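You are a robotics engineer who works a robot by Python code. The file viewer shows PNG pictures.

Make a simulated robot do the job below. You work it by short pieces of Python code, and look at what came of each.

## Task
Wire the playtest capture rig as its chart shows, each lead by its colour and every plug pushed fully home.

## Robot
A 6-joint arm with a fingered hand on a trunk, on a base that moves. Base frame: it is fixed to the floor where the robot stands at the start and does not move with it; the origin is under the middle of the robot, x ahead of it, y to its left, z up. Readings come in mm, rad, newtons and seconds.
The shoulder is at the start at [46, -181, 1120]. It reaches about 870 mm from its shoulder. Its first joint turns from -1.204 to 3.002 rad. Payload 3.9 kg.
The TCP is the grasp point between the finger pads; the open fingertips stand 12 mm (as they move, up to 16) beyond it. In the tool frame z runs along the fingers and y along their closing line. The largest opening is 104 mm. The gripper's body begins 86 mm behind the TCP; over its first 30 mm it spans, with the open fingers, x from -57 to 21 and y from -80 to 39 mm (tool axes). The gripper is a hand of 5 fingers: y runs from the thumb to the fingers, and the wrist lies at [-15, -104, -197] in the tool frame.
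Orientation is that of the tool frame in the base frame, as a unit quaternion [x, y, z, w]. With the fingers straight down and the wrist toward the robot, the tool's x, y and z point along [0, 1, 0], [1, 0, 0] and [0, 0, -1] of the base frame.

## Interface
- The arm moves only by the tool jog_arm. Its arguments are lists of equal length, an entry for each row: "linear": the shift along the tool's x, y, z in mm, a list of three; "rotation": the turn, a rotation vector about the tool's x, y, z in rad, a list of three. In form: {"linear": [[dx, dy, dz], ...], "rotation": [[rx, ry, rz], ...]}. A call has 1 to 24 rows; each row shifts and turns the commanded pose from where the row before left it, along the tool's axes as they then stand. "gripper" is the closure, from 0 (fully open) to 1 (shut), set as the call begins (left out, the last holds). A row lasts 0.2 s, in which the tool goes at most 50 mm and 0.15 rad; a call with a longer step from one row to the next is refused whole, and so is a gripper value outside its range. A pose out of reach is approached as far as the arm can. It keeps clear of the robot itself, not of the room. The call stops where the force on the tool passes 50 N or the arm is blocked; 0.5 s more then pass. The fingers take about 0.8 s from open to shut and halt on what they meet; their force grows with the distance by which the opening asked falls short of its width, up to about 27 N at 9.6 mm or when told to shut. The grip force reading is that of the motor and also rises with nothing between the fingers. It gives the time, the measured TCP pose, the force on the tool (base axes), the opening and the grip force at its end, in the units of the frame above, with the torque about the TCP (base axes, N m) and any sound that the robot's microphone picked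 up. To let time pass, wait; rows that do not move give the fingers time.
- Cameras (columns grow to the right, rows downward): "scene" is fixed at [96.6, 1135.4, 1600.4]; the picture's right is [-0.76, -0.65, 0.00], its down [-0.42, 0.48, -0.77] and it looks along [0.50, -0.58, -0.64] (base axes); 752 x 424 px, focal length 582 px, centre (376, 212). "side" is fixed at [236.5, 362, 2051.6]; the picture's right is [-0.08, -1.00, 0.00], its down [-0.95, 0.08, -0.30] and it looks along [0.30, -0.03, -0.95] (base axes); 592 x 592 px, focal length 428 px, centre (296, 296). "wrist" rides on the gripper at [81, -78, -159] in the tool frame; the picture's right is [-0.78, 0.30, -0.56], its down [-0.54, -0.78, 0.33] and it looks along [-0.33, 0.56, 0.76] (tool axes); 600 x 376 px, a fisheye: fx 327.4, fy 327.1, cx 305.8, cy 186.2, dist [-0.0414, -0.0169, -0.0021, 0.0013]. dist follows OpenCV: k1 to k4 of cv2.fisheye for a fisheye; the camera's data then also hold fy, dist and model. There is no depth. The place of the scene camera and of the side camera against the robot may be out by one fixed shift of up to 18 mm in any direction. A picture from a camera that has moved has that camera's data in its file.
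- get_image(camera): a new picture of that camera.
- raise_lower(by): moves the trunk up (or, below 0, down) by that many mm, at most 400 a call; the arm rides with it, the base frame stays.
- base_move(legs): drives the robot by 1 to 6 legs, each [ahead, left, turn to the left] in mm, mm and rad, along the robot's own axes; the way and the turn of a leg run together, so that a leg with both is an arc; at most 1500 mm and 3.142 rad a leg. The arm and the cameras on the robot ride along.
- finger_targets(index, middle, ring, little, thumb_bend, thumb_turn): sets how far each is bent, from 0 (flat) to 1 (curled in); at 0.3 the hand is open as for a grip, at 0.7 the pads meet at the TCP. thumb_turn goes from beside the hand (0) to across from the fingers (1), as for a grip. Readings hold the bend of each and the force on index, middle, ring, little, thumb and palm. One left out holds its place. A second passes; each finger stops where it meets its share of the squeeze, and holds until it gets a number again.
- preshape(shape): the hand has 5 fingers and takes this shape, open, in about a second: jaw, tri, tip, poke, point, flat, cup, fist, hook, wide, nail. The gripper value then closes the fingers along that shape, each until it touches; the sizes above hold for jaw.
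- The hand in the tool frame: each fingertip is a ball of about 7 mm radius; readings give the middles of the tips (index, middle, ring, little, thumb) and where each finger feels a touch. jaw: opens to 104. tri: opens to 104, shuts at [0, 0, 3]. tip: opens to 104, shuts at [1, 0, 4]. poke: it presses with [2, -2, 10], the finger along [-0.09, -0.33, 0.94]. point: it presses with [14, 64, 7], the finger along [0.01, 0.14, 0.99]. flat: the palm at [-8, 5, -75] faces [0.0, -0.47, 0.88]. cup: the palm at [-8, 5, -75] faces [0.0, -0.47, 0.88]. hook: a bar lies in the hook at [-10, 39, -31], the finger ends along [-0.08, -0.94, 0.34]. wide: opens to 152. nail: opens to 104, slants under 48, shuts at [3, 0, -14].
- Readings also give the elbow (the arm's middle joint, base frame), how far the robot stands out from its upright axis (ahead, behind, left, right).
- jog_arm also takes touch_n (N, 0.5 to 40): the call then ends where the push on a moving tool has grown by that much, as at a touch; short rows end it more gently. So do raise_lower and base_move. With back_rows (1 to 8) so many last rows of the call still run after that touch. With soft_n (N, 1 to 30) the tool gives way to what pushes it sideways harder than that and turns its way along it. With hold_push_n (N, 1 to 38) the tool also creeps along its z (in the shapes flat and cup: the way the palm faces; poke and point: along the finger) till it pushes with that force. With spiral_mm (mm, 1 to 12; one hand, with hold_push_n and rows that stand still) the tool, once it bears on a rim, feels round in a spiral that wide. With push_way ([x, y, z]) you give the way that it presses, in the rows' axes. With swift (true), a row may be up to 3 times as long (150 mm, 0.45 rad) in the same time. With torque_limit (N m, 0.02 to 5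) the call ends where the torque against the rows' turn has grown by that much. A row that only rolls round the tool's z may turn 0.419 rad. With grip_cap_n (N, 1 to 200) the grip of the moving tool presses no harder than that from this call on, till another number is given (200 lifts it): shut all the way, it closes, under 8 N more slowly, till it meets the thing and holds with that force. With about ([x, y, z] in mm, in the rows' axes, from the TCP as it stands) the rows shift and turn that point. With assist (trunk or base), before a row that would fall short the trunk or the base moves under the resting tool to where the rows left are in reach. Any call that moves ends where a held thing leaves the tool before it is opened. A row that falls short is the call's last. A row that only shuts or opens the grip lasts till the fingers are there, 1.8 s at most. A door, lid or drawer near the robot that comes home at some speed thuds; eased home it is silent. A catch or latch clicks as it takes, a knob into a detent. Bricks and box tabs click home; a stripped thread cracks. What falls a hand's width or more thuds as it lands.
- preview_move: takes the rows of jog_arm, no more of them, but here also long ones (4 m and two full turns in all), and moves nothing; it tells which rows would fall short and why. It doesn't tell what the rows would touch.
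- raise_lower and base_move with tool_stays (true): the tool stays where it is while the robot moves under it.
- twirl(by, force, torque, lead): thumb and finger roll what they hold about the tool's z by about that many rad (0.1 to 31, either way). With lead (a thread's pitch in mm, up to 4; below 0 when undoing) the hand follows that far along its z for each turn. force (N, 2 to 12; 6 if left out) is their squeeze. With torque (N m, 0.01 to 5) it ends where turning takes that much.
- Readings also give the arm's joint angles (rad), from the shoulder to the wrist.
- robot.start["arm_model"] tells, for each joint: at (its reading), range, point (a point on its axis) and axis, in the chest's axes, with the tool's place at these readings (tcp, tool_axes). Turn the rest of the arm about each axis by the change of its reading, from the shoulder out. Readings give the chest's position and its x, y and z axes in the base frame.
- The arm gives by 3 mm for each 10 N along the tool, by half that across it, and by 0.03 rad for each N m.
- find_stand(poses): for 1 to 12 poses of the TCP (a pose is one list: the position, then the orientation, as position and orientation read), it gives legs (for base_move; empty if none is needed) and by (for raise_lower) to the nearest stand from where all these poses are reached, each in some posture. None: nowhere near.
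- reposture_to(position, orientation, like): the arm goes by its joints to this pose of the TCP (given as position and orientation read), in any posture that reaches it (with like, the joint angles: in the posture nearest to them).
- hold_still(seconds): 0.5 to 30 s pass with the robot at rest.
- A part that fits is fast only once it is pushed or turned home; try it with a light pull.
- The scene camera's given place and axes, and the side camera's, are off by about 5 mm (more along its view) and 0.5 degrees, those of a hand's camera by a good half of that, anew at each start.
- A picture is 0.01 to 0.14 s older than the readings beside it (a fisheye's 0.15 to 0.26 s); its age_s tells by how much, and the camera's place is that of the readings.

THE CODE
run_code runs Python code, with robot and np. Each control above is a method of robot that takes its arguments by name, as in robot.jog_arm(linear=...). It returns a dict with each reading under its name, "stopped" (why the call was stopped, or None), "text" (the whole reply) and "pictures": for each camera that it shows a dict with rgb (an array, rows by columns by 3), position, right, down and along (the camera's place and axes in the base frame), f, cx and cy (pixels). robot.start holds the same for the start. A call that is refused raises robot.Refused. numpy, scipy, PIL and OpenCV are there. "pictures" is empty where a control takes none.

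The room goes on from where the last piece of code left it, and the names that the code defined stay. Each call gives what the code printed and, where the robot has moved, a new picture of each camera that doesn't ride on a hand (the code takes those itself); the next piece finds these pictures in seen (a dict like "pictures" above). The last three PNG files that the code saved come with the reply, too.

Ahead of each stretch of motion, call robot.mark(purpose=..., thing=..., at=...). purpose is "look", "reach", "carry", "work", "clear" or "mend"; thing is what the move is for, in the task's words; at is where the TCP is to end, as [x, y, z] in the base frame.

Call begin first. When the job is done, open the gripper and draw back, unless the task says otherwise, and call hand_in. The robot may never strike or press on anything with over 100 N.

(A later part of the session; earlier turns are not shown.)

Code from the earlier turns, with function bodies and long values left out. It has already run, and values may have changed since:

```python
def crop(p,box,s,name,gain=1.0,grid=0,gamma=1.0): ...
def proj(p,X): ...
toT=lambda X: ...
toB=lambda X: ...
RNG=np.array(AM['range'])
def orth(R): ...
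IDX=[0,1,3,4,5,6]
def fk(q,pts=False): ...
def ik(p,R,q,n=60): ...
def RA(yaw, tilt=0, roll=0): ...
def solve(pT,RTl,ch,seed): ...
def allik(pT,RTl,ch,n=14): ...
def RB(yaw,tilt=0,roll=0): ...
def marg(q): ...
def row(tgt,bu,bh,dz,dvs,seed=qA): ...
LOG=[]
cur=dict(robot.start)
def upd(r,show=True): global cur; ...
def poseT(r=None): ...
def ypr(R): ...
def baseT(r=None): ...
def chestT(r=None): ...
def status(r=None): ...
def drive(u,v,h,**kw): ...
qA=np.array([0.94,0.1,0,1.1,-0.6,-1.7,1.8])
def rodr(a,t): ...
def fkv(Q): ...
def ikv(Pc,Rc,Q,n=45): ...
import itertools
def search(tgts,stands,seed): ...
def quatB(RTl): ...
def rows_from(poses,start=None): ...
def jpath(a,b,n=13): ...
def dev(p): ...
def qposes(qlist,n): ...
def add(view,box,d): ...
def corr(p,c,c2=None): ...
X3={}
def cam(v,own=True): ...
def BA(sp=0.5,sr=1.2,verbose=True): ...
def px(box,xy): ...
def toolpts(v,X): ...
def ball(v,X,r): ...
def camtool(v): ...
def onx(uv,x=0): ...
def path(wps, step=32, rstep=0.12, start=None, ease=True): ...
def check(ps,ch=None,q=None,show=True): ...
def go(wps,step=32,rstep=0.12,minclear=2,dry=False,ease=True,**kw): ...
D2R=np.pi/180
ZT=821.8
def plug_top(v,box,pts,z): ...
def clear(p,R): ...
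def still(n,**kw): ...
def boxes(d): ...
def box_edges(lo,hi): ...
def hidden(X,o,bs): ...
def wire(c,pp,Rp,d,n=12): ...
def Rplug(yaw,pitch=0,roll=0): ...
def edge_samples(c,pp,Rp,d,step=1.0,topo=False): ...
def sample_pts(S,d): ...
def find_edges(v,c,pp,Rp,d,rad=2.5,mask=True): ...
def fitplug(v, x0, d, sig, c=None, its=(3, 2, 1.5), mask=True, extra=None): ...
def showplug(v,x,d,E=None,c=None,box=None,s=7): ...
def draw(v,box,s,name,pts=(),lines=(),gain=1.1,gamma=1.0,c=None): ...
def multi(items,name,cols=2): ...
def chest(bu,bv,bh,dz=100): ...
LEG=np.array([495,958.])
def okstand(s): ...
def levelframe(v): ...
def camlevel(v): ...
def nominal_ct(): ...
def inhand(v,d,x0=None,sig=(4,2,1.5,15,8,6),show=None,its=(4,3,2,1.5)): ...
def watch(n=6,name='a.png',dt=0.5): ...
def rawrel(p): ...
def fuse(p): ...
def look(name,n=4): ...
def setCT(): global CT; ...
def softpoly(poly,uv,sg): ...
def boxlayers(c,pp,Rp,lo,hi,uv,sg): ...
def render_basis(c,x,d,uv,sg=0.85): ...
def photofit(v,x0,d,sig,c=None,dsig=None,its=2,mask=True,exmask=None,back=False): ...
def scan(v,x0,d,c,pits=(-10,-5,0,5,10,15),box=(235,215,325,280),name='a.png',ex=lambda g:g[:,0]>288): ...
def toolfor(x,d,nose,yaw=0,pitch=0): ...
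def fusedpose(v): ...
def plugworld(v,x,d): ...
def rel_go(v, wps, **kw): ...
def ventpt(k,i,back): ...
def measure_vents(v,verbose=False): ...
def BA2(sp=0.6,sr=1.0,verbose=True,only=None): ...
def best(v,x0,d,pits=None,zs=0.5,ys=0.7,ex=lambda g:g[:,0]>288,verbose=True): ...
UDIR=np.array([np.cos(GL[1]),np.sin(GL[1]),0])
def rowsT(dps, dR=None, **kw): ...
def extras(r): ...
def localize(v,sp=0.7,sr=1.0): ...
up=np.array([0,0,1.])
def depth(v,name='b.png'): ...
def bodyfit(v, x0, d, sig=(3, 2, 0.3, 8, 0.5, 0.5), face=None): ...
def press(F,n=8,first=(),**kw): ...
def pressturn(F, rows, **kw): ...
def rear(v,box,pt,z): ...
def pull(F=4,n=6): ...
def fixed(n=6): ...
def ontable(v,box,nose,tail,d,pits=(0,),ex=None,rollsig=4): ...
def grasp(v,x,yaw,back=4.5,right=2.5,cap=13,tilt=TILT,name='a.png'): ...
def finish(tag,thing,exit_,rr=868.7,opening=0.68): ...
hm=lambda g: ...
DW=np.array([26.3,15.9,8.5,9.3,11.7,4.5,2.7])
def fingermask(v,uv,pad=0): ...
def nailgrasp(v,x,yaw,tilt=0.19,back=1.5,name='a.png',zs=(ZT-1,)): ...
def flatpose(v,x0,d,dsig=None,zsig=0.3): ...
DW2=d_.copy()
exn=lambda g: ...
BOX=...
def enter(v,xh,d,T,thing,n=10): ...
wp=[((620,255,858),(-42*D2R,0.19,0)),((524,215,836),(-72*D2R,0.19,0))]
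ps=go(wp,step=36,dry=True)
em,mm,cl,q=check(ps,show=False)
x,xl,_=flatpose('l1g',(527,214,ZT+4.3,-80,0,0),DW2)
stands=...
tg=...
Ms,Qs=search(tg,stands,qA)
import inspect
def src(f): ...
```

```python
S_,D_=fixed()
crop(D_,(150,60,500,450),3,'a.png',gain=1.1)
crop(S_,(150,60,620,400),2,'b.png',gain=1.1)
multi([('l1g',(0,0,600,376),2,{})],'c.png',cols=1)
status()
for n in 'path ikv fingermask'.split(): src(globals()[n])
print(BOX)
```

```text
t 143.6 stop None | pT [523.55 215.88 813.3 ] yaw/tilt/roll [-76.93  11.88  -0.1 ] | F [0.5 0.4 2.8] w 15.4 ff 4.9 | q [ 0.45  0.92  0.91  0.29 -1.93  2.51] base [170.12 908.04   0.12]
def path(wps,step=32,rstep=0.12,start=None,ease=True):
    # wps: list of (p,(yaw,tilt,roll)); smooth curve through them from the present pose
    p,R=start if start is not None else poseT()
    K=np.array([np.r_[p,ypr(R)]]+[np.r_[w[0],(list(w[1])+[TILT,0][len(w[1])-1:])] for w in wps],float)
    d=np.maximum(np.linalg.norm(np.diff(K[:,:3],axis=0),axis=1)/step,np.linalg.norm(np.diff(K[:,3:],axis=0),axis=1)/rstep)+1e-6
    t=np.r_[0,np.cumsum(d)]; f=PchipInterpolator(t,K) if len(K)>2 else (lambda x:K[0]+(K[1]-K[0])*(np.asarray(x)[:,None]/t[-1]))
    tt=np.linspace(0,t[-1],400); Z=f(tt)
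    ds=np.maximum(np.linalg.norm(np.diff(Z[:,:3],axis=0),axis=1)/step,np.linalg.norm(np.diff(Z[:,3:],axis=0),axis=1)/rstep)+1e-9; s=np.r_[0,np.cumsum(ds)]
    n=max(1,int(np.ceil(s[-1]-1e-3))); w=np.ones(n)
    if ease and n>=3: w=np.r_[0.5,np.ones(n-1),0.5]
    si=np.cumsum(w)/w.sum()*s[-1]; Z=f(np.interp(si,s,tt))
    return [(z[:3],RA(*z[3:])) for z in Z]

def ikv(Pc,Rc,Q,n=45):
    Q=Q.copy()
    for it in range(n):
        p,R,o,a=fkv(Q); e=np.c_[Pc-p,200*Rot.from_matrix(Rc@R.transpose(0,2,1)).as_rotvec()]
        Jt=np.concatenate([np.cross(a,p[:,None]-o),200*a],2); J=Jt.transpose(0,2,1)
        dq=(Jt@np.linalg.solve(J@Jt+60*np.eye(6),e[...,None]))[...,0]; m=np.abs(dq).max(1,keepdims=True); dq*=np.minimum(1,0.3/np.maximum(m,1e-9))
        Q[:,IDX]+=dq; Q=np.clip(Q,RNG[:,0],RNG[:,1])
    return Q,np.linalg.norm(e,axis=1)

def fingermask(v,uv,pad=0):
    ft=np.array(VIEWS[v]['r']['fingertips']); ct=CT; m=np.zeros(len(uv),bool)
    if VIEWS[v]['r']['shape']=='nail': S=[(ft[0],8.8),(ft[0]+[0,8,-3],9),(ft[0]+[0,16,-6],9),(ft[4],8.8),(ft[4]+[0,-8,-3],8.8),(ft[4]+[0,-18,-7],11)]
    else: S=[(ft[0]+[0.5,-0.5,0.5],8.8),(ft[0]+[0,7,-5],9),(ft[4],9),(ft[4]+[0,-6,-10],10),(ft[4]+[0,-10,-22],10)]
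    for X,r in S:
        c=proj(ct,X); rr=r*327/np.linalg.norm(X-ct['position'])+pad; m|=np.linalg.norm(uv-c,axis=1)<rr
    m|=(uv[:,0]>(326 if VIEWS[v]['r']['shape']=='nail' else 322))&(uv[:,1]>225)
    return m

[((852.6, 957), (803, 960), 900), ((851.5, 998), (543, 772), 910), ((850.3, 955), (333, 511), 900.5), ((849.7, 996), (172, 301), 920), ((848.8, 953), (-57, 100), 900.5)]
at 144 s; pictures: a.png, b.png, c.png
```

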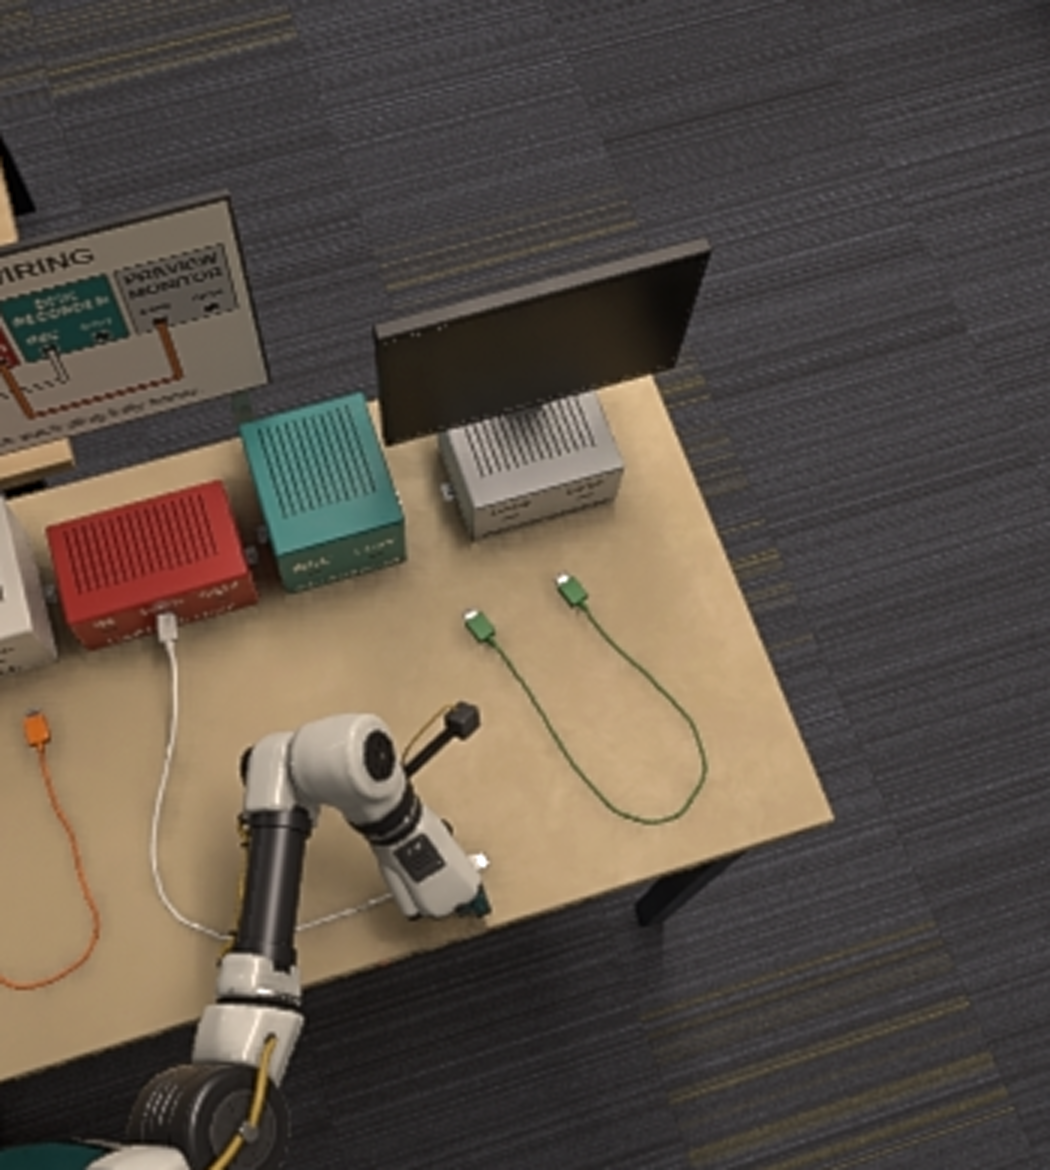

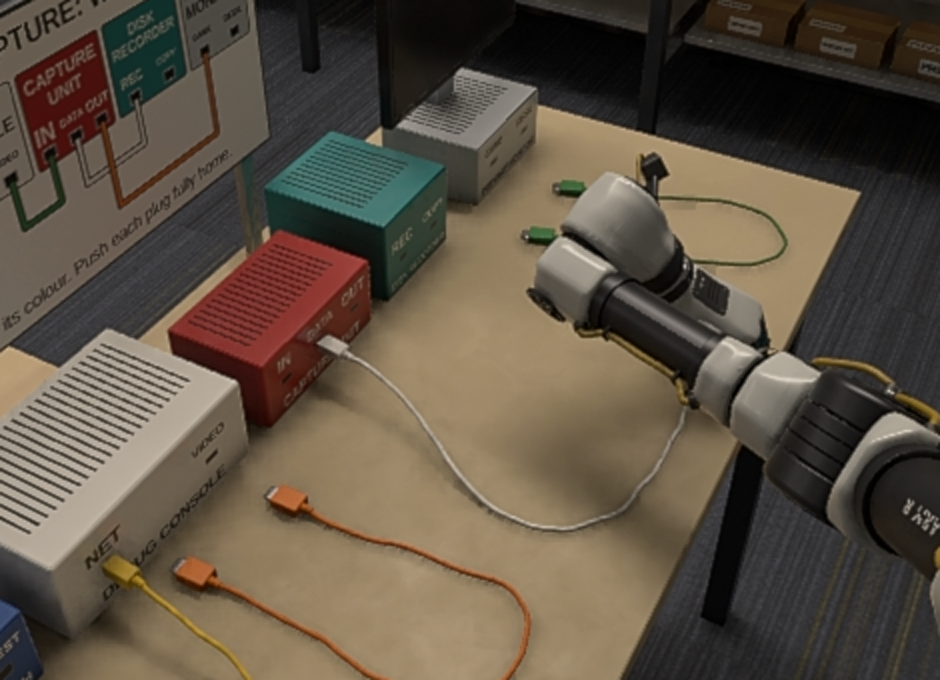

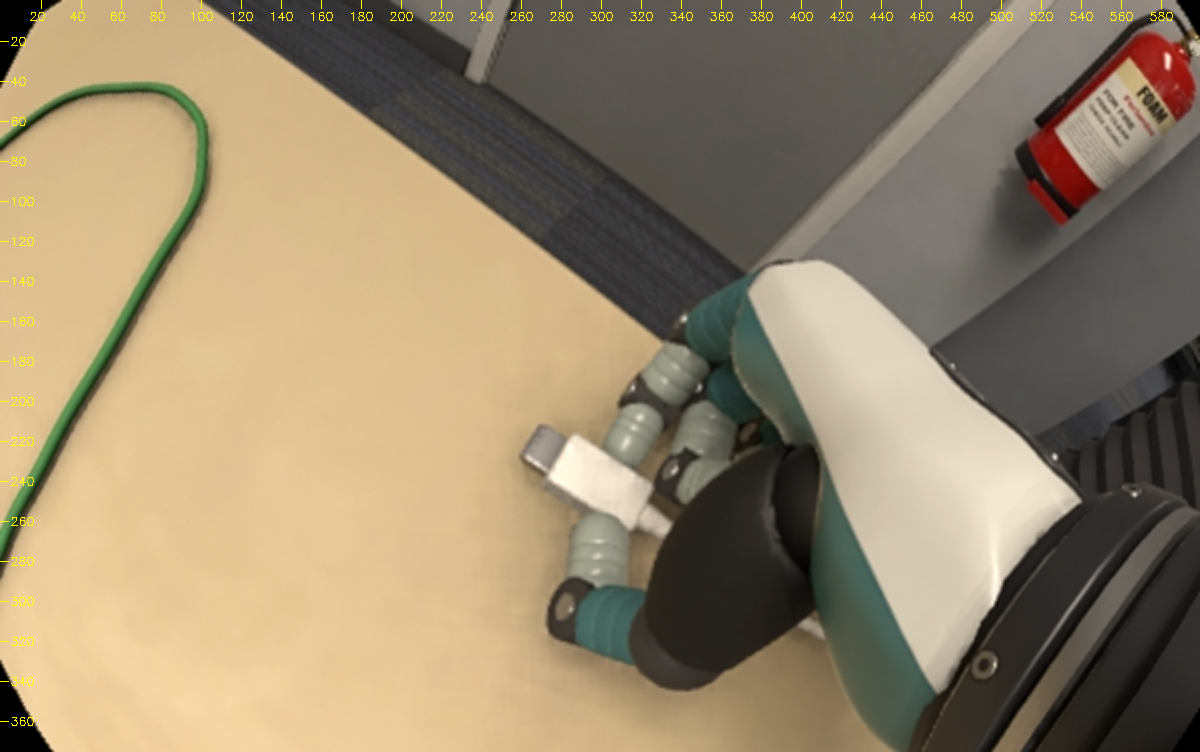

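```python
p,R=poseT()
st=(p+[0,0,20],R)
ps=path([((560,235,852),(-62*D2R,0.2,0)),((620,255,858),(-42*D2R,0.2,0))],step=26,start=st)
em,mm,cl,q=check(ps)
for s in [(185,775,0.2,60),(210,825,0.1,60),(215,790,0.15,60),(225,760,0.2,60)]:
    print(s,okstand(s))
    qq=q
    for f in np.linspace(0,1,5)[1:]:
        b=np.r_[baseT(),60]*(1-f)+np.array(s)*f
        qq,e=solve(*ps[-1],chest(*b),qq); print('  ',round(e,1),marg(qq).min().round(2),qq[IDX])
    ps2=path([((690,264,853),(-8*D2R,0.2,0)),((728,266,850),(8*D2R,0.2,0)),((828,266,849),(8*D2R,0.2,0))],start=ps[-1])
    check(ps2,ch=chest(*s),q=qq)
print(toolfor(xl,DW2,X3['REC']-9*UDIR,yaw=-1))
print(chestT()[0],chest(*baseT(),60)[0])
```

```text
check n 7 err 0.0 margin 0.03 (j6) q4 0.97 elbow z 999 r 453 clear (151.6, (81, -78, -159), 3)
(185, 775, 0.2, 60) True
   0.0 0.09 [ 0.37  0.88  1.3   0.19 -1.92  2.15]
   0.0 0.01 [ 0.26  0.92  1.47  0.29 -2.    2.27]
   20.2 0.0 [ 0.18  0.95  1.61  0.37 -2.01  2.4 ]
   41.2 0.0 [ 0.11  0.96  1.73  0.44 -2.01  2.51]
check n 12 err 32.7 margin 0.00 (j6) q4 1.03 elbow z 965 r 425 clear (4.6, (8, 48, -32), 3)
(210, 825, 0.1, 60) True
   0.0 0.12 [ 0.42  0.86  1.26  0.15 -1.89  2.1 ]
   0.0 0.05 [ 0.34  0.87  1.39  0.19 -1.96  2.16]
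   3.3 0.0 [ 0.28  0.87  1.5   0.23 -2.01  2.22]
   20.8 0.0 [ 0.23  0.87  1.61  0.25 -2.01  2.28]
check n 12 err 11.4 margin 0.00 (j6) q4 0.92 elbow z 965 r 424 clear (4.6, (8, 48, -32), 3)
(215, 790, 0.15, 60) True
   0.0 0.09 [ 0.36  0.89  1.32  0.2  -1.92  2.15]
   0.0 0.01 [ 0.24  0.93  1.49  0.3  -2.    2.27]
   16.4 0.0 [ 0.14  0.97  1.65  0.4  -2.01  2.4 ]
   33.2 0.0 [ 0.05  1.    1.79  0.49 -2.01  2.54]
check n 12 err 25.3 margin 0.00 (j6) q4 1.13 elbow z 961 r 421 clear (4.6, (8, 48, -32), 3)
(225, 760, 0.2, 60) True
   0.0 0.07 [ 0.3   0.93  1.38  0.26 -1.94  2.2 ]
   0.1 0.0 [ 0.11  1.02  1.61  0.46 -2.01  2.42]
   0.0 0.0 [-0.09  1.18  1.81  0.7  -2.    2.69]
   2.9 0.01 [-0.32  1.42  1.98  0.97 -1.88  3.  ]
check n 12 err 2.1 margin 0.06 (j7) q4 1.54 elbow z 1120 r 494 clear (4.6, (8, 48, -32), 3)
(array([814.54, 265.93, 848.51]), array([0.14, 0.21, 0.04]))
[ 164.33  900.81 1188.1 ] [ 164.13  904.28 1187.2 ]
at 144 s; pictures: none, as the robot has not moved
```

```python
W1=[((560,232,848),(-58*D2R,0.2,0)),((630,258,853),(-20*D2R,0.2,0)),((680,265,853),(5*D2R,0.2,0))]
ps=path(W1,step=26,start=st)
em,mm,cl,q=check(ps); print(q[IDX])
for s in [(185,775,0.2,60),(210,825,0.1,60),(215,790,0.15,60),(200,800,0.12,60)]:
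    print(s,okstand(s))
    qq=q
    for f in np.linspace(0,1,5)[1:]:
        b=np.r_[baseT(),60]*(1-f)+np.array(s)*f
        qq,e=solve(*ps[-1],chest(*b),qq); print('  ',round(e,1),marg(qq).min().round(2),qq[IDX])
    ps2=path([((728,266,850),(8*D2R,0.21,0.04)),((828,266,849),(8*D2R,0.21,0.04)),((828,266,849),(0*D2R,0.21,0.04))],start=ps[-1])
    print(check(ps2,ch=chest(*s),q=qq)[3][IDX])
```

```text
check n 13 err 0.0 margin 0.05 (j6) q4 0.97 elbow z 1009 r 463 clear (144.4, (81, -78, -159), 3)
[ 0.26  0.98  1.32  0.34 -1.34  1.52]
(185, 775, 0.2, 60) True
   0.0 0.62 [ 0.14  1.04  1.46  0.39 -1.39  1.66]
   0.0 0.58 [ 0.    1.11  1.61  0.44 -1.43  1.81]
   0.0 0.55 [-0.11  1.18  1.73  0.48 -1.46  1.97]
   0.0 0.52 [-0.21  1.24  1.85  0.51 -1.49  2.11]
check n 7 err 0.0 margin 0.45 (j6) q4 0.95 elbow z 970 r 429 clear (8.7, (8, 48, -32), 3)
[ 0.77  0.58  0.95 -0.13 -1.45  1.51]
(210, 825, 0.1, 60) True
   0.0 0.62 [ 0.19  1.    1.43  0.36 -1.38  1.6 ]
   0.0 0.58 [ 0.11  1.02  1.54  0.37 -1.42  1.68]
   0.0 0.54 [ 0.05  1.04  1.64  0.38 -1.46  1.75]
   0.0 0.5 [-0.    1.05  1.73  0.38 -1.5   1.82]
check n 7 err 0.0 margin 0.50 (j6) q4 0.83 elbow z 969 r 428 clear (8.7, (8, 48, -32), 3)
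[ 0.86  0.54  0.83 -0.17 -1.35  1.42]
(215, 790, 0.15, 60) True
   0.0 0.62 [ 0.12  1.04  1.48  0.4  -1.39  1.66]
   0.0 0.59 [-0.03  1.13  1.63  0.45 -1.41  1.83]
   0.0 0.6 [-0.19  1.25  1.77  0.52 -1.41  2.02]
   2.5 0.61 [-0.34  1.38  1.89  0.58 -1.4   2.22]
check n 7 err 0.0 margin 0.45 (j6) q4 1.06 elbow z 965 r 424 clear (8.7, (8, 48, -32), 3)
[ 0.71  0.58  1.06 -0.11 -1.49  1.49]
(200, 800, 0.12, 60) True
   0.0 0.61 [ 0.19  1.    1.44  0.35 -1.4   1.61]
   0.0 0.56 [ 0.11  1.02  1.56  0.36 -1.45  1.7 ]
   0.0 0.5 [ 0.06  1.02  1.67  0.35 -1.51  1.77]
   0.0 0.43 [ 0.03  1.    1.76  0.33 -1.57  1.82]
check n 7 err 0.0 margin 0.44 (j6) q4 0.87 elbow z 963 r 422 clear (8.7, (8, 48, -32), 3)
[ 0.84  0.52  0.87 -0.19 -1.39  1.45]
at 144 s; pictures: none, as the robot has not moved
```

```python
robot.mark(purpose='carry',thing='white plug to the recorder REC socket',at=toB([814.5,266,848.5]).tolist())
r=rowsT([4*up,8*up,8*up],gripper=1.0,grip_cap_n=12)
if r['width']>12 and not r['stopped']:
    go(W1,step=26)
    look('l2'); localize('l2')
    multi([('l2',(0,0,600,376),2,{})],'a.png',cols=1)
```

```text
t 144.7 stop None | pT [522.74 215.45 830.7 ] yaw/tilt/roll [-76.93  11.88  -0.1 ] | F [ 0.99  0.3  -0.8 ] w 12.6 ff 5.2 | q [ 0.42  0.96  0.98  0.34 -1.98  2.53] base [170.12 908.04   0.12]
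[3.2, 13.2, -13.6] [3.3, -14.9, -14.9] [4.5, 0.1, 0.1, 0.0, 4.7, 0.1] torque [0.02 0.01 0.01] ['touch: [[4.5, 8.8, -12.7], -, -, -, [2.4, -9.1, -14.8]]']
check n 13 err 0.0 margin 0.04 (j6) q4 0.99 elbow z 1009 r 463 clear (144.4, (81, -78, -159), 3)
t 148.0 stop None | pT [683.49 266.37 853.5 ] yaw/tilt/roll [ 4.84 11.71 -0.15] | F [ 0.53  1.01 -0.7 ] w 12.6 ff 5.7 | q [ 0.24  0.99  1.35  0.34 -1.36  1.55] base [170.12 908.04   0.12]
['touch: [[3.5, 7.8, -12.9], -, -, -, [2.1, -8.4, -14.6]]']
l2 few vents
at 148 s; pictures: scene, side, a.png
```

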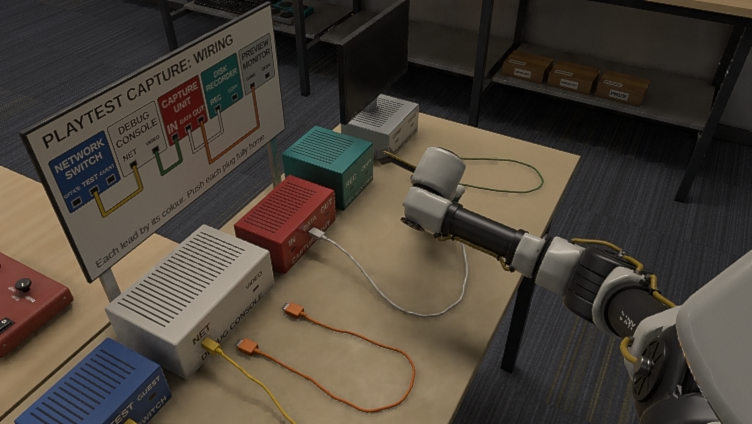

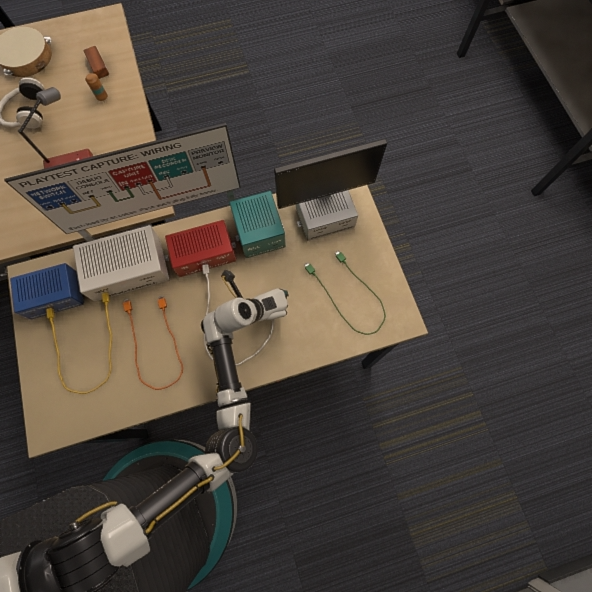

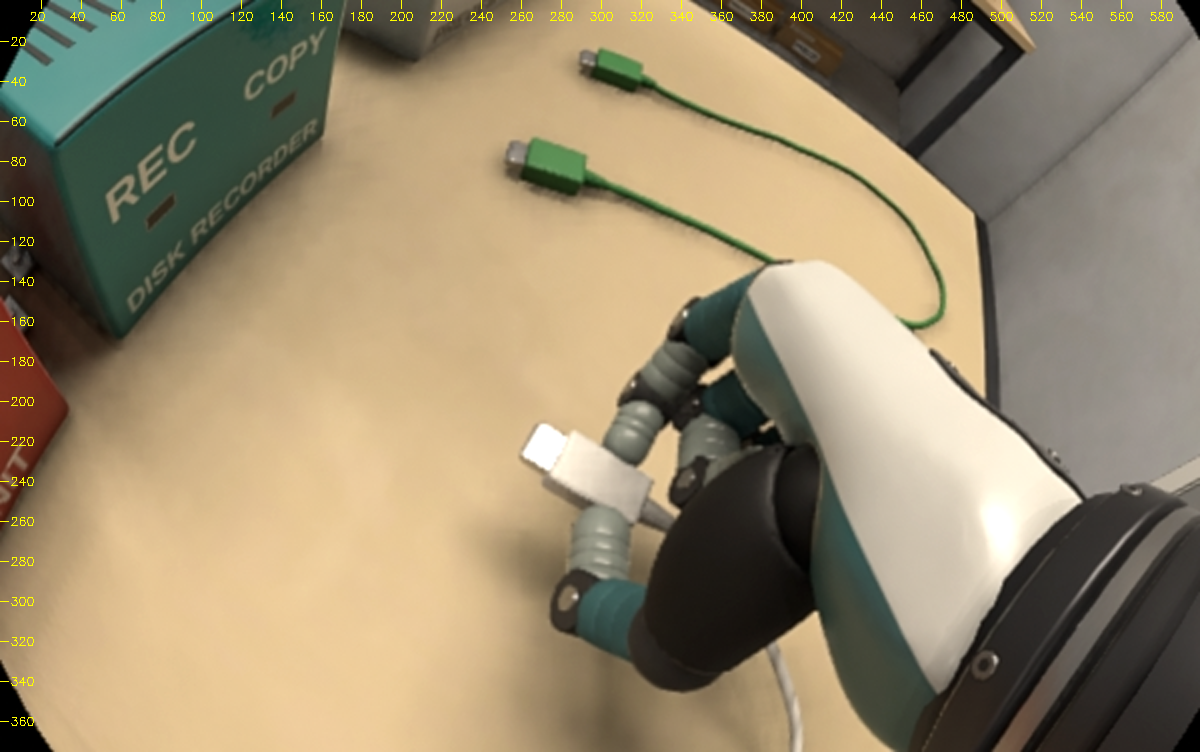

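```python
tgn={'REC':((828,266,849),(8*D2R,0.21,0.04)),'RECb':((828,266,849),(0,0.21,0.04)),'o2':((783,576,813),(0,0.2,0)),'o2h':((770,560,880),(0,0.2,0)),'OUT':((828,363,849),(0,0.21,0)),'OUTb':((828,363,849),(-0.14,0.21,0)),
'g1':((754,122,813),(16*D2R,0.2,0)),'VID':((828,591,849),(0,0.21,0)),'VIDb':((828,591,849),(-0.14,0.21,0)),'g2':((764,21,813),(16*D2R,0.2,0)),'IN':((828,479,849),(0,0.21,0)),'GAME':((828,61,849),(0,0.3,0)),'o1':((800,660,813),(0,0.2,0))}
tg=[(np.array(p,float),RA(*a)) for p,a in tgn.values()]
stands=[(u,v,h,dz) for u in (160,185,210,235) for v in range(500,851,25) for h in (-0.1,0,0.1,0.2,0.3,0.4,0.5,0.6) for dz in (60,100,160) if okstand((u,v))]
M,Q=search(tg,stands,qA); names=list(tgn)
for sel in (names[:9],names[:11],names):
    ii=[names.index(n) for n in sel]; m=M[ii].min(0); o=np.argsort(-m)[:6]; print(sel)
    for k in o: print('  ',stands[k],M[:,k].round(2))
```

```text
['REC', 'RECb', 'o2', 'o2h', 'OUT', 'OUTb', 'g1', 'VID', 'VIDb']
   (235, 775, 0.2, 160) [ 0.47  0.41  0.32  0.28  0.55  0.49  0.28  0.31  0.31 -1.    0.47 -1.    0.18]
   (235, 750, 0.2, 160) [ 0.52  0.46  0.27  0.28  0.55  0.49  0.4   0.27  0.27 -1.    0.46 -1.    0.14]
   (210, 750, 0.2, 160) [ 0.39  0.32  0.29  0.3   0.46  0.38  0.26  0.28  0.28 -1.    0.48 -1.    0.16]
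   (210, 700, 0.3, 160) [ 0.56  0.51  0.29  0.24  0.49  0.44  0.53  0.29  0.29 -1.    0.42 -1.    0.17]
   (210, 675, 0.3, 160) [ 0.59  0.54  0.24  0.24  0.47  0.41  0.6   0.25  0.25  0.07  0.41 -1.    0.14]
   (210, 725, 0.2, 160) [ 0.44  0.37  0.24  0.25  0.47  0.4   0.37  0.24  0.24 -1.    0.44 -1.    0.13]
['REC', 'RECb', 'o2', 'o2h', 'OUT', 'OUTb', 'g1', 'VID', 'VIDb', 'g2', 'IN']
   (235, 675, 0.3, 160) [0.58 0.51 0.22 0.21 0.41 0.35 0.68 0.23 0.23 0.31 0.37 0.24 0.11]
   (210, 650, 0.3, 160) [0.59 0.54 0.2  0.2  0.45 0.4  0.65 0.21 0.22 0.29 0.4  0.16 0.11]
   (185, 650, 0.4, 160) [ 0.59  0.53  0.31  0.21  0.45  0.4   0.62  0.31  0.2   0.19  0.39 -0.08  0.12]
   (210, 600, 0.4, 160) [0.48 0.42 0.21 0.19 0.36 0.3  0.79 0.23 0.2  0.55 0.34 0.46 0.06]
   (210, 625, 0.4, 160) [0.52 0.45 0.25 0.19 0.37 0.31 0.75 0.27 0.27 0.47 0.34 0.39 0.15]
   (210, 650, 0.4, 160) [0.55 0.49 0.29 0.18 0.38 0.33 0.71 0.3  0.29 0.37 0.34 0.29 0.18]
['REC', 'RECb', 'o2', 'o2h', 'OUT', 'OUTb', 'g1', 'VID', 'VIDb', 'g2', 'IN', 'GAME', 'o1']
   (210, 650, 0.4, 160) [0.55 0.49 0.29 0.18 0.38 0.33 0.71 0.3  0.29 0.37 0.34 0.29 0.18]
   (210, 625, 0.4, 160) [0.52 0.45 0.25 0.19 0.37 0.31 0.75 0.27 0.27 0.47 0.34 0.39 0.15]
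   (235, 650, 0.4, 160) [0.51 0.44 0.26 0.16 0.33 0.27 0.72 0.28 0.24 0.49 0.29 0.45 0.15]
   (185, 650, 0.5, 160) [0.58 0.51 0.32 0.14 0.38 0.33 0.67 0.33 0.29 0.29 0.32 0.18 0.27]
   (210, 675, 0.4, 160) [0.59 0.53 0.33 0.17 0.4  0.35 0.65 0.34 0.29 0.22 0.34 0.13 0.22]
   (210, 600, 0.5, 160) [0.46 0.38 0.29 0.12 0.29 0.23 0.6  0.29 0.25 0.6  0.27 0.54 0.2 ]
at 148 s; pictures: none, as the robot has not moved
```

```python
print(cur['text'])
for s in [(210,650,0.4,160),(210,675,0.4,160),(210,650,0.4,130),(200,650,0.45,130),(200,650,0.45,100)]:
    M,Q=search(tg,[s],qA); print(s)
    for n,m,q in zip(names,M[:,0],Q[:,0]):
        ch=chest(*s); o=fk(q,True)[2]; el=ch[0]+ch[1]@o[2]
        print('  ',n,round(m,2),q[IDX],'elbow',el.round(0))
print(RNG[IDX],LEG)
print([(round(l['time_s']),round(l['chest position'][2]),l.get('trunk')) for l in LOG][::6])
```

```text
time_s: 148.0
position: [610.5, 406.7, 853.5]
orientation: [0.983, 0.149, 0.101, -0.014]
wrist_force: [0.3, 1.1, -0.7]
torque: [0.03, -0.05, -0.02]
width: 12.6
finger_force: 5.7
shape: nail
bend: [0.74, 1.0, 1.0, 1.0, 0.5, 1.0]
finger forces: [4.6, 0.1, 0.0, 0.1, 4.6, 0.0]
fingertips: [[3.2, 13.2, -13.6], [-8.2, -2.0, -57.7], [-24.5, -5.0, -64.1], [-36.4, -6.4, -69.8], [3.3, -14.9, -14.9]]
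touch: [[3.5, 7.8, -12.9], -, -, -, [2.1, -8.4, -14.6]]
joint angles: [0.243, 0.993, 0.0, 1.353, 0.342, -1.361, 1.55]
elbow: [216.5, 519.9, 1013.6]
joints allow a turn about the tool's z of: [0.873, -0.524]
trunk travel left (down, up): [-293.0, 164.0]
robot x, y, heading: [-28.5, 923.4, 0.339]
stands out: [434.0, 324.0, 294.0, 755.0]
chest position: [-31.0, 914.2, 1187.8]
chest axes: [[0.9397, 0.334, -0.0731], [-0.3346, 0.9424, 0.0043], [0.0704, 0.0204, 0.9973]]
(210, 650, 0.4, 160)
   REC 0.55 [ 0.24  0.61  1.29 -0.03 -1.45  1.78] elbow [ 449.  347. 1034.]
   RECb 0.49 [ 0.3   0.58  1.22 -0.08 -1.52  1.87] elbow [ 462.  363. 1034.]
   o2 0.29 [ 0.47 -0.11  1.07 -0.76 -1.66  2.08] elbow [ 436.  589. 1008.]
   o2h 0.18 [ 0.44 -0.11  1.34 -0.78 -1.83  1.9 ] elbow [ 428.  583. 1002.]
   OUT 0.38 [ 0.38  0.35  1.24 -0.34 -1.62  1.89] elbow [ 466.  438. 1012.]
   OUTb 0.33 [ 0.45  0.33  1.15 -0.37 -1.68  2.  ] elbow [ 480.  450. 1019.]
   g1 0.71 [-0.26  0.96  1.31  0.3  -1.02  1.88] elbow [ 377.  230. 1100.]
   VID 0.3 [ 0.64 -0.1   0.91 -0.74 -1.66  2.08] elbow [ 480.  602. 1041.]
   VIDb 0.29 [ 0.71 -0.1   0.79 -0.71 -1.71  2.23] elbow [ 496.  608. 1056.]
   g2 0.37 [-0.    0.96  0.83  0.42 -0.78  1.52] elbow [ 422.  249. 1100.]
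   IN 0.34 [ 0.5   0.11  1.14 -0.58 -1.67  1.94] elbow [ 471.  526. 1013.]
   GAME 0.29 [ 0.35  0.84  0.71  0.13 -0.99  1.74] elbow [ 481.  299. 1093.]
   o1 0.18 [ 0.68 -0.22  0.7  -0.8  -1.61  2.26] elbow [ 470.  641. 1055.]
(210, 675, 0.4, 160)
   REC 0.59 [ 0.22  0.66  1.26  0.02 -1.41  1.78] elbow [ 448.  358. 1042.]
   RECb 0.53 [ 0.29  0.63  1.19 -0.03 -1.48  1.87] elbow [ 462.  374. 1041.]
   o2 0.33 [ 0.44 -0.07  1.13 -0.72 -1.66  2.04] elbow [ 434.  597. 1001.]
   o2h 0.17 [ 0.41 -0.05  1.39 -0.74 -1.83  1.88] elbow [428. 589. 997.]
   OUT 0.4 [ 0.36  0.41  1.24 -0.29 -1.6   1.89] elbow [ 465.  444. 1015.]
   OUTb 0.35 [ 0.43  0.38  1.15 -0.32 -1.66  1.99] elbow [ 479.  457. 1022.]
   g1 0.65 [-0.25  0.98  1.24  0.34 -0.96  1.84] elbow [ 381.  252. 1106.]
   VID 0.34 [ 0.6  -0.06  0.97 -0.71 -1.67  2.04] elbow [ 477.  611. 1032.]
   VIDb 0.29 [ 0.67 -0.06  0.87 -0.69 -1.72  2.18] elbow [ 492.  618. 1046.]
   g2 0.22 [ 0.15  0.94  0.62  0.45 -0.7   1.34] elbow [ 449.  289. 1103.]
   IN 0.34 [ 0.47  0.16  1.17 -0.53 -1.66  1.93] elbow [ 470.  532. 1010.]
   GAME 0.13 [ 0.49  0.84  0.49  0.1  -0.87  1.65] elbow [ 506.  335. 1109.]
   o1 0.22 [ 0.63 -0.18  0.8  -0.79 -1.62  2.2 ] elbow [ 464.  651. 1041.]
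(210, 650, 0.4, 130)
   REC 0.46 [ 0.23  0.67  1.4   0.03 -1.54  1.79] elbow [ 451.  332. 1011.]
   RECb 0.39 [ 0.29  0.63  1.33 -0.03 -1.61  1.87] elbow [ 464.  349. 1009.]
   o2 0.27 [ 0.47 -0.12  1.19 -0.77 -1.74  2.  ] elbow [437. 592. 975.]
   o2h 0.11 [ 0.46 -0.11  1.43 -0.81 -1.9   1.83] elbow [436. 588. 973.]
   OUT 0.29 [ 0.39  0.38  1.34 -0.32 -1.72  1.85] elbow [471. 430. 983.]
   OUTb 0.23 [ 0.45  0.36  1.26 -0.35 -1.77  1.96] elbow [484. 443. 989.]
   g1 0.74 [-0.41  1.12  1.44  0.41 -1.03  2.02] elbow [ 382.  202. 1118.]
   VID 0.26 [ 0.64 -0.1   1.03 -0.75 -1.74  2.01] elbow [ 481.  605. 1007.]
   VIDb 0.21 [ 0.7  -0.1   0.93 -0.73 -1.8   2.15] elbow [ 495.  610. 1021.]
   g2 -1.0 [-1.15  1.84  1.1   0.71 -0.2   2.83] elbow [ 506.  233. 1266.]
   IN 0.25 [ 0.51  0.11  1.25 -0.58 -1.75  1.88] elbow [476. 525. 981.]
   GAME 0.42 [ 0.24  0.92  0.9   0.23 -1.1   1.78] elbow [ 466.  275. 1071.]
   o1 0.17 [ 0.66 -0.23  0.86 -0.83 -1.7   2.17] elbow [ 465.  643. 1016.]
(200, 650, 0.45, 130)
   REC 0.48 [ 0.17  0.74  1.4   0.1  -1.53  1.85] elbow [ 450.  321. 1023.]
   RECb 0.4 [ 0.25  0.7   1.33  0.05 -1.61  1.92] elbow [ 463.  339. 1019.]
   o2 0.25 [ 0.47 -0.06  1.2  -0.72 -1.76  2.02] elbow [439. 585. 974.]
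   o2h 0.08 [ 0.46 -0.04  1.43 -0.74 -1.93  1.86] elbow [439. 579. 972.]
   OUT 0.28 [ 0.36  0.45  1.35 -0.25 -1.73  1.89] elbow [471. 421. 987.]
   OUTb 0.23 [ 0.43  0.42  1.26 -0.28 -1.78  1.99] elbow [484. 435. 993.]
   g1 0.6 [-0.56  1.22  1.43  0.48 -0.95  2.15] elbow [ 396.  199. 1150.]
   VID 0.25 [ 0.64 -0.04  1.04 -0.7  -1.76  2.02] elbow [ 482.  601. 1006.]
   VIDb 0.19 [ 0.7  -0.04  0.93 -0.68 -1.81  2.16] elbow [ 496.  607. 1020.]
   g2 0.48 [-0.26  1.12  0.99  0.6  -0.78  1.69] elbow [ 412.  221. 1113.]
   IN 0.24 [ 0.5   0.18  1.25 -0.52 -1.77  1.91] elbow [477. 517. 982.]
   GAME 0.41 [ 0.18  0.97  0.88  0.3  -1.07  1.81] elbow [ 466.  274. 1081.]
   o1 0.23 [ 0.66 -0.17  0.87 -0.78 -1.71  2.17] elbow [ 466.  641. 1014.]
(200, 650, 0.45, 100)
   REC 0.4 [ 0.15  0.82  1.5   0.18 -1.61  1.87] elbow [ 454.  303. 1008.]
   RECb 0.32 [ 0.24  0.76  1.44  0.11 -1.69  1.93] elbow [ 466.  323. 1000.]
   o2 0.17 [ 0.49 -0.06  1.3  -0.73 -1.84  1.95] elbow [443. 588. 942.]
   o2h 0.01 [ 0.5  -0.04  1.51 -0.77 -1.99  1.79] elbow [449. 584. 944.]
   OUT 0.19 [ 0.38  0.48  1.44 -0.22 -1.81  1.87] elbow [478. 413. 961.]
   OUTb 0.14 [ 0.44  0.45  1.36 -0.26 -1.87  1.96] elbow [491. 428. 965.]
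   g1 -1.0 [-0.61  1.3   1.54  0.59 -0.99  2.2 ] elbow [ 412.  197. 1141.]
   VID 0.17 [ 0.66 -0.04  1.14 -0.72 -1.84  1.95] elbow [487. 603. 975.]
   VIDb 0.11 [ 0.71 -0.04  1.04 -0.7  -1.89  2.09] elbow [500. 609. 987.]
   g2 0.03 [-1.12  1.63  1.16  0.86 -0.4   2.37] elbow [ 471.  213. 1210.]
   IN 0.15 [ 0.52  0.19  1.35 -0.52 -1.85  1.86] elbow [484. 516. 953.]
   GAME 0.51 [ 0.07  1.08  1.03  0.42 -1.14  1.88] elbow [ 456.  249. 1073.]
   o1 0.22 [ 0.66 -0.18  0.99 -0.8  -1.79  2.1 ] elbow [465. 644. 980.]
[[-1.15  2.97]
 [-0.4   2.57]
 [ 0.03  2.51]
 [-2.86  2.86]
 [-2.01  2.01]
 [-3.    3.  ]] [495. 958.]
[(1, 1125, None), (22, 1229, None), (32, 1230, None), (42, 1230, None), (47, 1230, None), (54, 1230, None), (66, 1230, None), (81, 1229, None), (94, 1230, None), (108, 1229, None), (116, 1187, None), (129, 1188, None), (141, 1188, None)]
at 148 s; pictures: none, as the robot has not moved
```

```python
p,R=poseT()
def simdrive(s,dz0,p,R,qq=None,n=8):
    qq=np.array(cur['joint angles']) if qq is None else qq
    for dz in np.linspace(dz0,s[3],3): qq,e=solve(p,R,chest(*baseT(),dz),qq); print(' dz',dz,round(e,1),marg(qq).min().round(2),qq[IDX])
    for f in np.linspace(0,1,n+1)[1:]:
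        b=np.r_[baseT(),s[3]]*(1-f)+np.array(s)*f; ch=chest(*b)
        qq,e=solve(p,R,ch,qq); o=fk(qq,True)[2]; print('  ',round(e,1),marg(qq).min().round(2),qq[IDX],(ch[0]+ch[1]@o[2]).round())
    return qq
simdrive((205,655,0.42,165),60,p,R)
M,Q=search(tg,[(205,655,0.42,165)],qA); print(dict(zip(names,M[:,0].round(2))))
p2=np.array([735,266,851.]); 
print(solve(p2,R,chestT(),np.array(cur['joint angles'])))
simdrive((205,655,0.42,165),60,p2,R)
```

```text
dz 60.0 0.0 0.67 [ 0.3   0.96  1.29  0.32 -1.34  1.5 ]
 dz 112.5 0.0 0.8 [ 0.35  0.82  1.1   0.18 -1.21  1.45]
 dz 165.0 0.0 0.81 [ 0.43  0.71  0.84  0.05 -1.03  1.43]
   0.0 0.86 [ 0.24  0.76  1.07  0.11 -1.14  1.56] [ 335.  489. 1069.]
   0.0 0.78 [ 0.09  0.8   1.25  0.14 -1.22  1.69] [ 320.  446. 1069.]
   0.0 0.72 [-0.04  0.84  1.4   0.17 -1.29  1.81] [ 312.  405. 1074.]
   0.0 0.66 [-0.15  0.87  1.52  0.19 -1.35  1.94] [ 311.  365. 1081.]
   0.0 0.6 [-0.25  0.9   1.63  0.2  -1.41  2.05] [ 314.  327. 1089.]
   0.0 0.54 [-0.32  0.91  1.73  0.2  -1.47  2.15] [ 321.  293. 1095.]
   0.0 0.48 [-0.38  0.91  1.81  0.19 -1.53  2.22] [ 330.  263. 1096.]
   0.0 0.41 [-0.41  0.88  1.88  0.17 -1.6   2.28] [ 340.  238. 1091.]
{'REC': np.float64(0.58), 'RECb': np.float64(0.51), 'o2': np.float64(0.32), 'o2h': np.float64(0.18), 'OUT': np.float64(0.4), 'OUTb': np.float64(0.35), 'g1': np.float64(0.68), 'VID': np.float64(0.34), 'VIDb': np.float64(0.31), 'g2': np.float64(0.31), 'IN': np.float64(0.35), 'GAME': np.float64(0.22), 'o1': np.float64(0.21)}
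(array([ 0.62,  0.78,  0.  ,  0.99,  0.09, -1.29,  1.33]), np.float64(0.0014506566666884864))
 dz 60.0 0.0 0.74 [ 0.65  0.78  0.95  0.09 -1.27  1.32]
 dz 112.5 0.0 0.65 [ 0.7   0.69  0.69 -0.03 -1.07  1.33]
 dz 165.0 9.4 0.23 [ 0.84  0.61  0.26 -0.18 -0.77  1.37]
   0.0 0.63 [ 0.58  0.65  0.66 -0.06 -1.    1.45] [ 412.  529. 1090.]
   0.0 0.87 [ 0.39  0.68  0.93 -0.   -1.14  1.55] [ 388.  490. 1068.]
   0.0 0.77 [ 0.25  0.71  1.12  0.04 -1.24  1.65] [ 373.  451. 1059.]
   0.0 0.69 [ 0.13  0.73  1.27  0.06 -1.32  1.75] [ 364.  413. 1056.]
   0.0 0.62 [ 0.04  0.75  1.4   0.08 -1.39  1.84] [ 361.  377. 1055.]
   0.0 0.55 [-0.04  0.76  1.5   0.09 -1.46  1.93] [ 362.  342. 1055.]
   0.0 0.48 [-0.11  0.76  1.6   0.09 -1.52  2.01] [ 365.  311. 1055.]
   0.0 0.42 [-0.16  0.75  1.67  0.08 -1.59  2.07] [ 372.  284. 1053.]
at 148 s; pictures: none, as the robot has not moved
```

```python
robot.mark(purpose='carry',thing='white plug to the recorder REC socket (base comes along)',at=toB([814.5,266,848.5]).tolist())
r=upd(robot.raise_lower(by=100,tool_stays=True)); extras(r); print(chestT()[0],chest(*baseT(),160)[0],chestT()[1][:,2],chest(*baseT(),160)[1][:,2])
if not r['stopped']:
    r=drive(205,655,0.42,tool_stays=True); extras(r); print(chestT()[0],chest(*baseT(),160)[0])
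```

```text
t 150.2 stop None | pT [683.76 266.21 853.  ] yaw/tilt/roll [ 4.84 11.72 -0.03] | F [ 0.22  0.05 -0.4 ] w 12.6 ff 5.5 | q [ 0.34  0.75  0.98  0.1  -1.11  1.47] base [170.12 908.04   0.12]
[3.2, 13.2, -13.6] [3.3, -14.9, -14.9] [4.4, 0.0, 0.0, 0.0, 4.3, 0.0] torque [ 0.02 -0.01 -0.01] ['touch: [[4.1, 8.1, -12.7], -, -, -, [1.8, -8.7, -14.0]]']
[ 149.88  897.02 1287.8 ] [ 144.53  901.86 1289.2 ] [ 0.01 -0.    1.  ] [0.01 0.   1.  ]
t 156.1 stop None | pT [682.23 264.8  855.  ] yaw/tilt/roll [ 5.2  11.5  -0.03] | F [-0.02 -0.1  -0.2 ] w 12.7 ff 5.4 | q [-0.48  0.96  1.96  0.23 -1.62  2.36] base [206.24 650.     0.42]
[3.2, 13.2, -13.6] [3.3, -14.9, -14.9] [4.3, 0.0, 0.1, 0.1, 4.3, 0.0] torque [-0.   -0.01  0.02] ['touch: [[3.4, 7.9, -12.9], -, -, -, [2.2, -9.2, -13.4]]']
[ 186.8   635.12 1287.5 ] [ 183.62  636.53 1289.2 ]
at 156 s; pictures: scene, side
```

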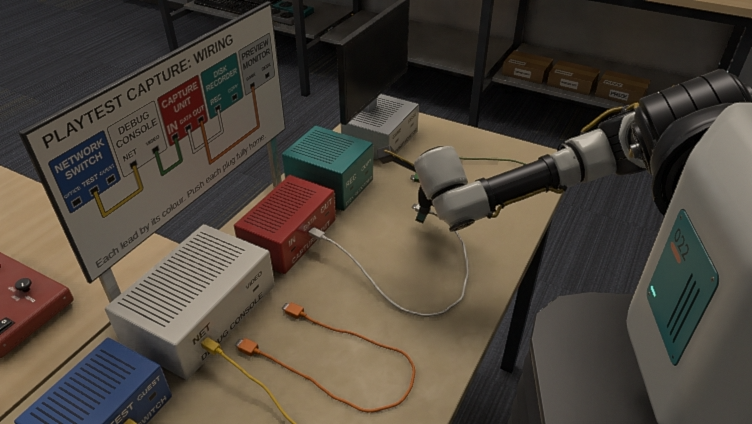

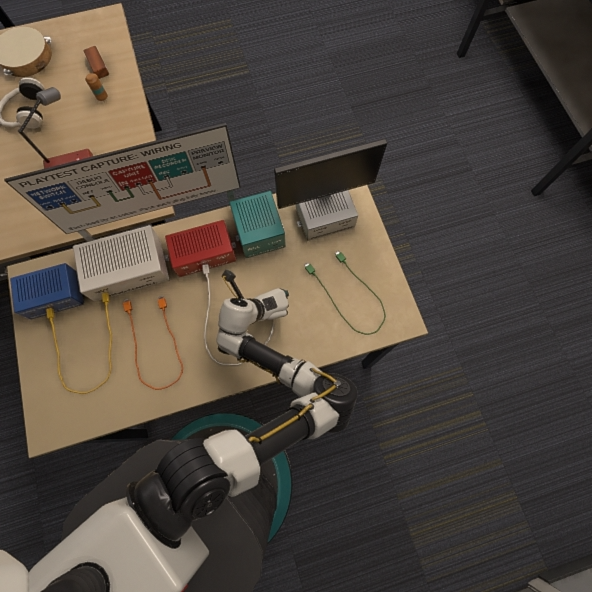

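```python
robot.mark(purpose='carry',thing='white plug to the recorder REC socket',at=toB([814.5,266,848.5]).tolist())
go([((752,266,850),(8*D2R,0.21,0))],step=24)
look('l3',6); localize('l3')
m=proj(cam('l3'),X3['REC']); print(m)
b3=(int(m[0])-40,int(m[1])-35,int(m[0])+40,int(m[1])+35)
multi([('l3',b3,9,{'pts':[X3['REC']]}),('l3',(245,195,345,285),7,{})],'a.png'); print(b3)
multi([('l3',(0,0,600,376),2,{})],'b.png',cols=1)
xh=best('l3',xl,DW2,pits=(9,12,15,18),ex=lambda g:g[:,0]>322)
```

```text
check n 4 err 0.0 margin 0.40 (j6) q4 1.67 elbow z 1046 r 407 clear (80.9, (8, 48, -32), 3)
t 158.1 stop None | pT [751.1  265.15 848.8 ] yaw/tilt/roll [ 8.12 11.66 -0.01] | F [-0.01  0.41 -0.9 ] w 12.6 ff 5.2 | q [-0.15  0.77  1.69  0.09 -1.57  2.03] base [206.26 650.1    0.42]
['touch: [[4.3, 7.6, -13.2], -, -, -, [2.5, -9.4, -13.6]]']
l3 5 vents rms 0.11 [-0.63 -0.14 -1.02  0.23 -0.29 -0.04] tcp [752.26 266.33 849.08] cam [ 786.95  348.96 1022.3 ]
[161.8  148.52]
(121, 113, 201, 183)
9 [  1.42   1.3   14.43 -10.97   9.     5.41] 0.1088 world [778.91 267.25 860.86] [-2.74 -4.85  2.78]
12 [ 1.47  1.43 14.53 -9.83 12.01  5.88] 0.1057 world [779.05 267.86 862.08] [-1.49 -1.9   3.53]
15 [ 1.56  1.55 14.59 -8.74 15.    6.25] 0.0985 world [779.15 268.44 863.26] [-0.31  1.06  4.17]
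18 [ 1.72  1.58 14.56 -7.56 18.    6.37] 0.0961 world [779.24 268.97 864.33] [0.92 4.01 4.56]
at 158 s; pictures: scene, side, a.png, b.png
```

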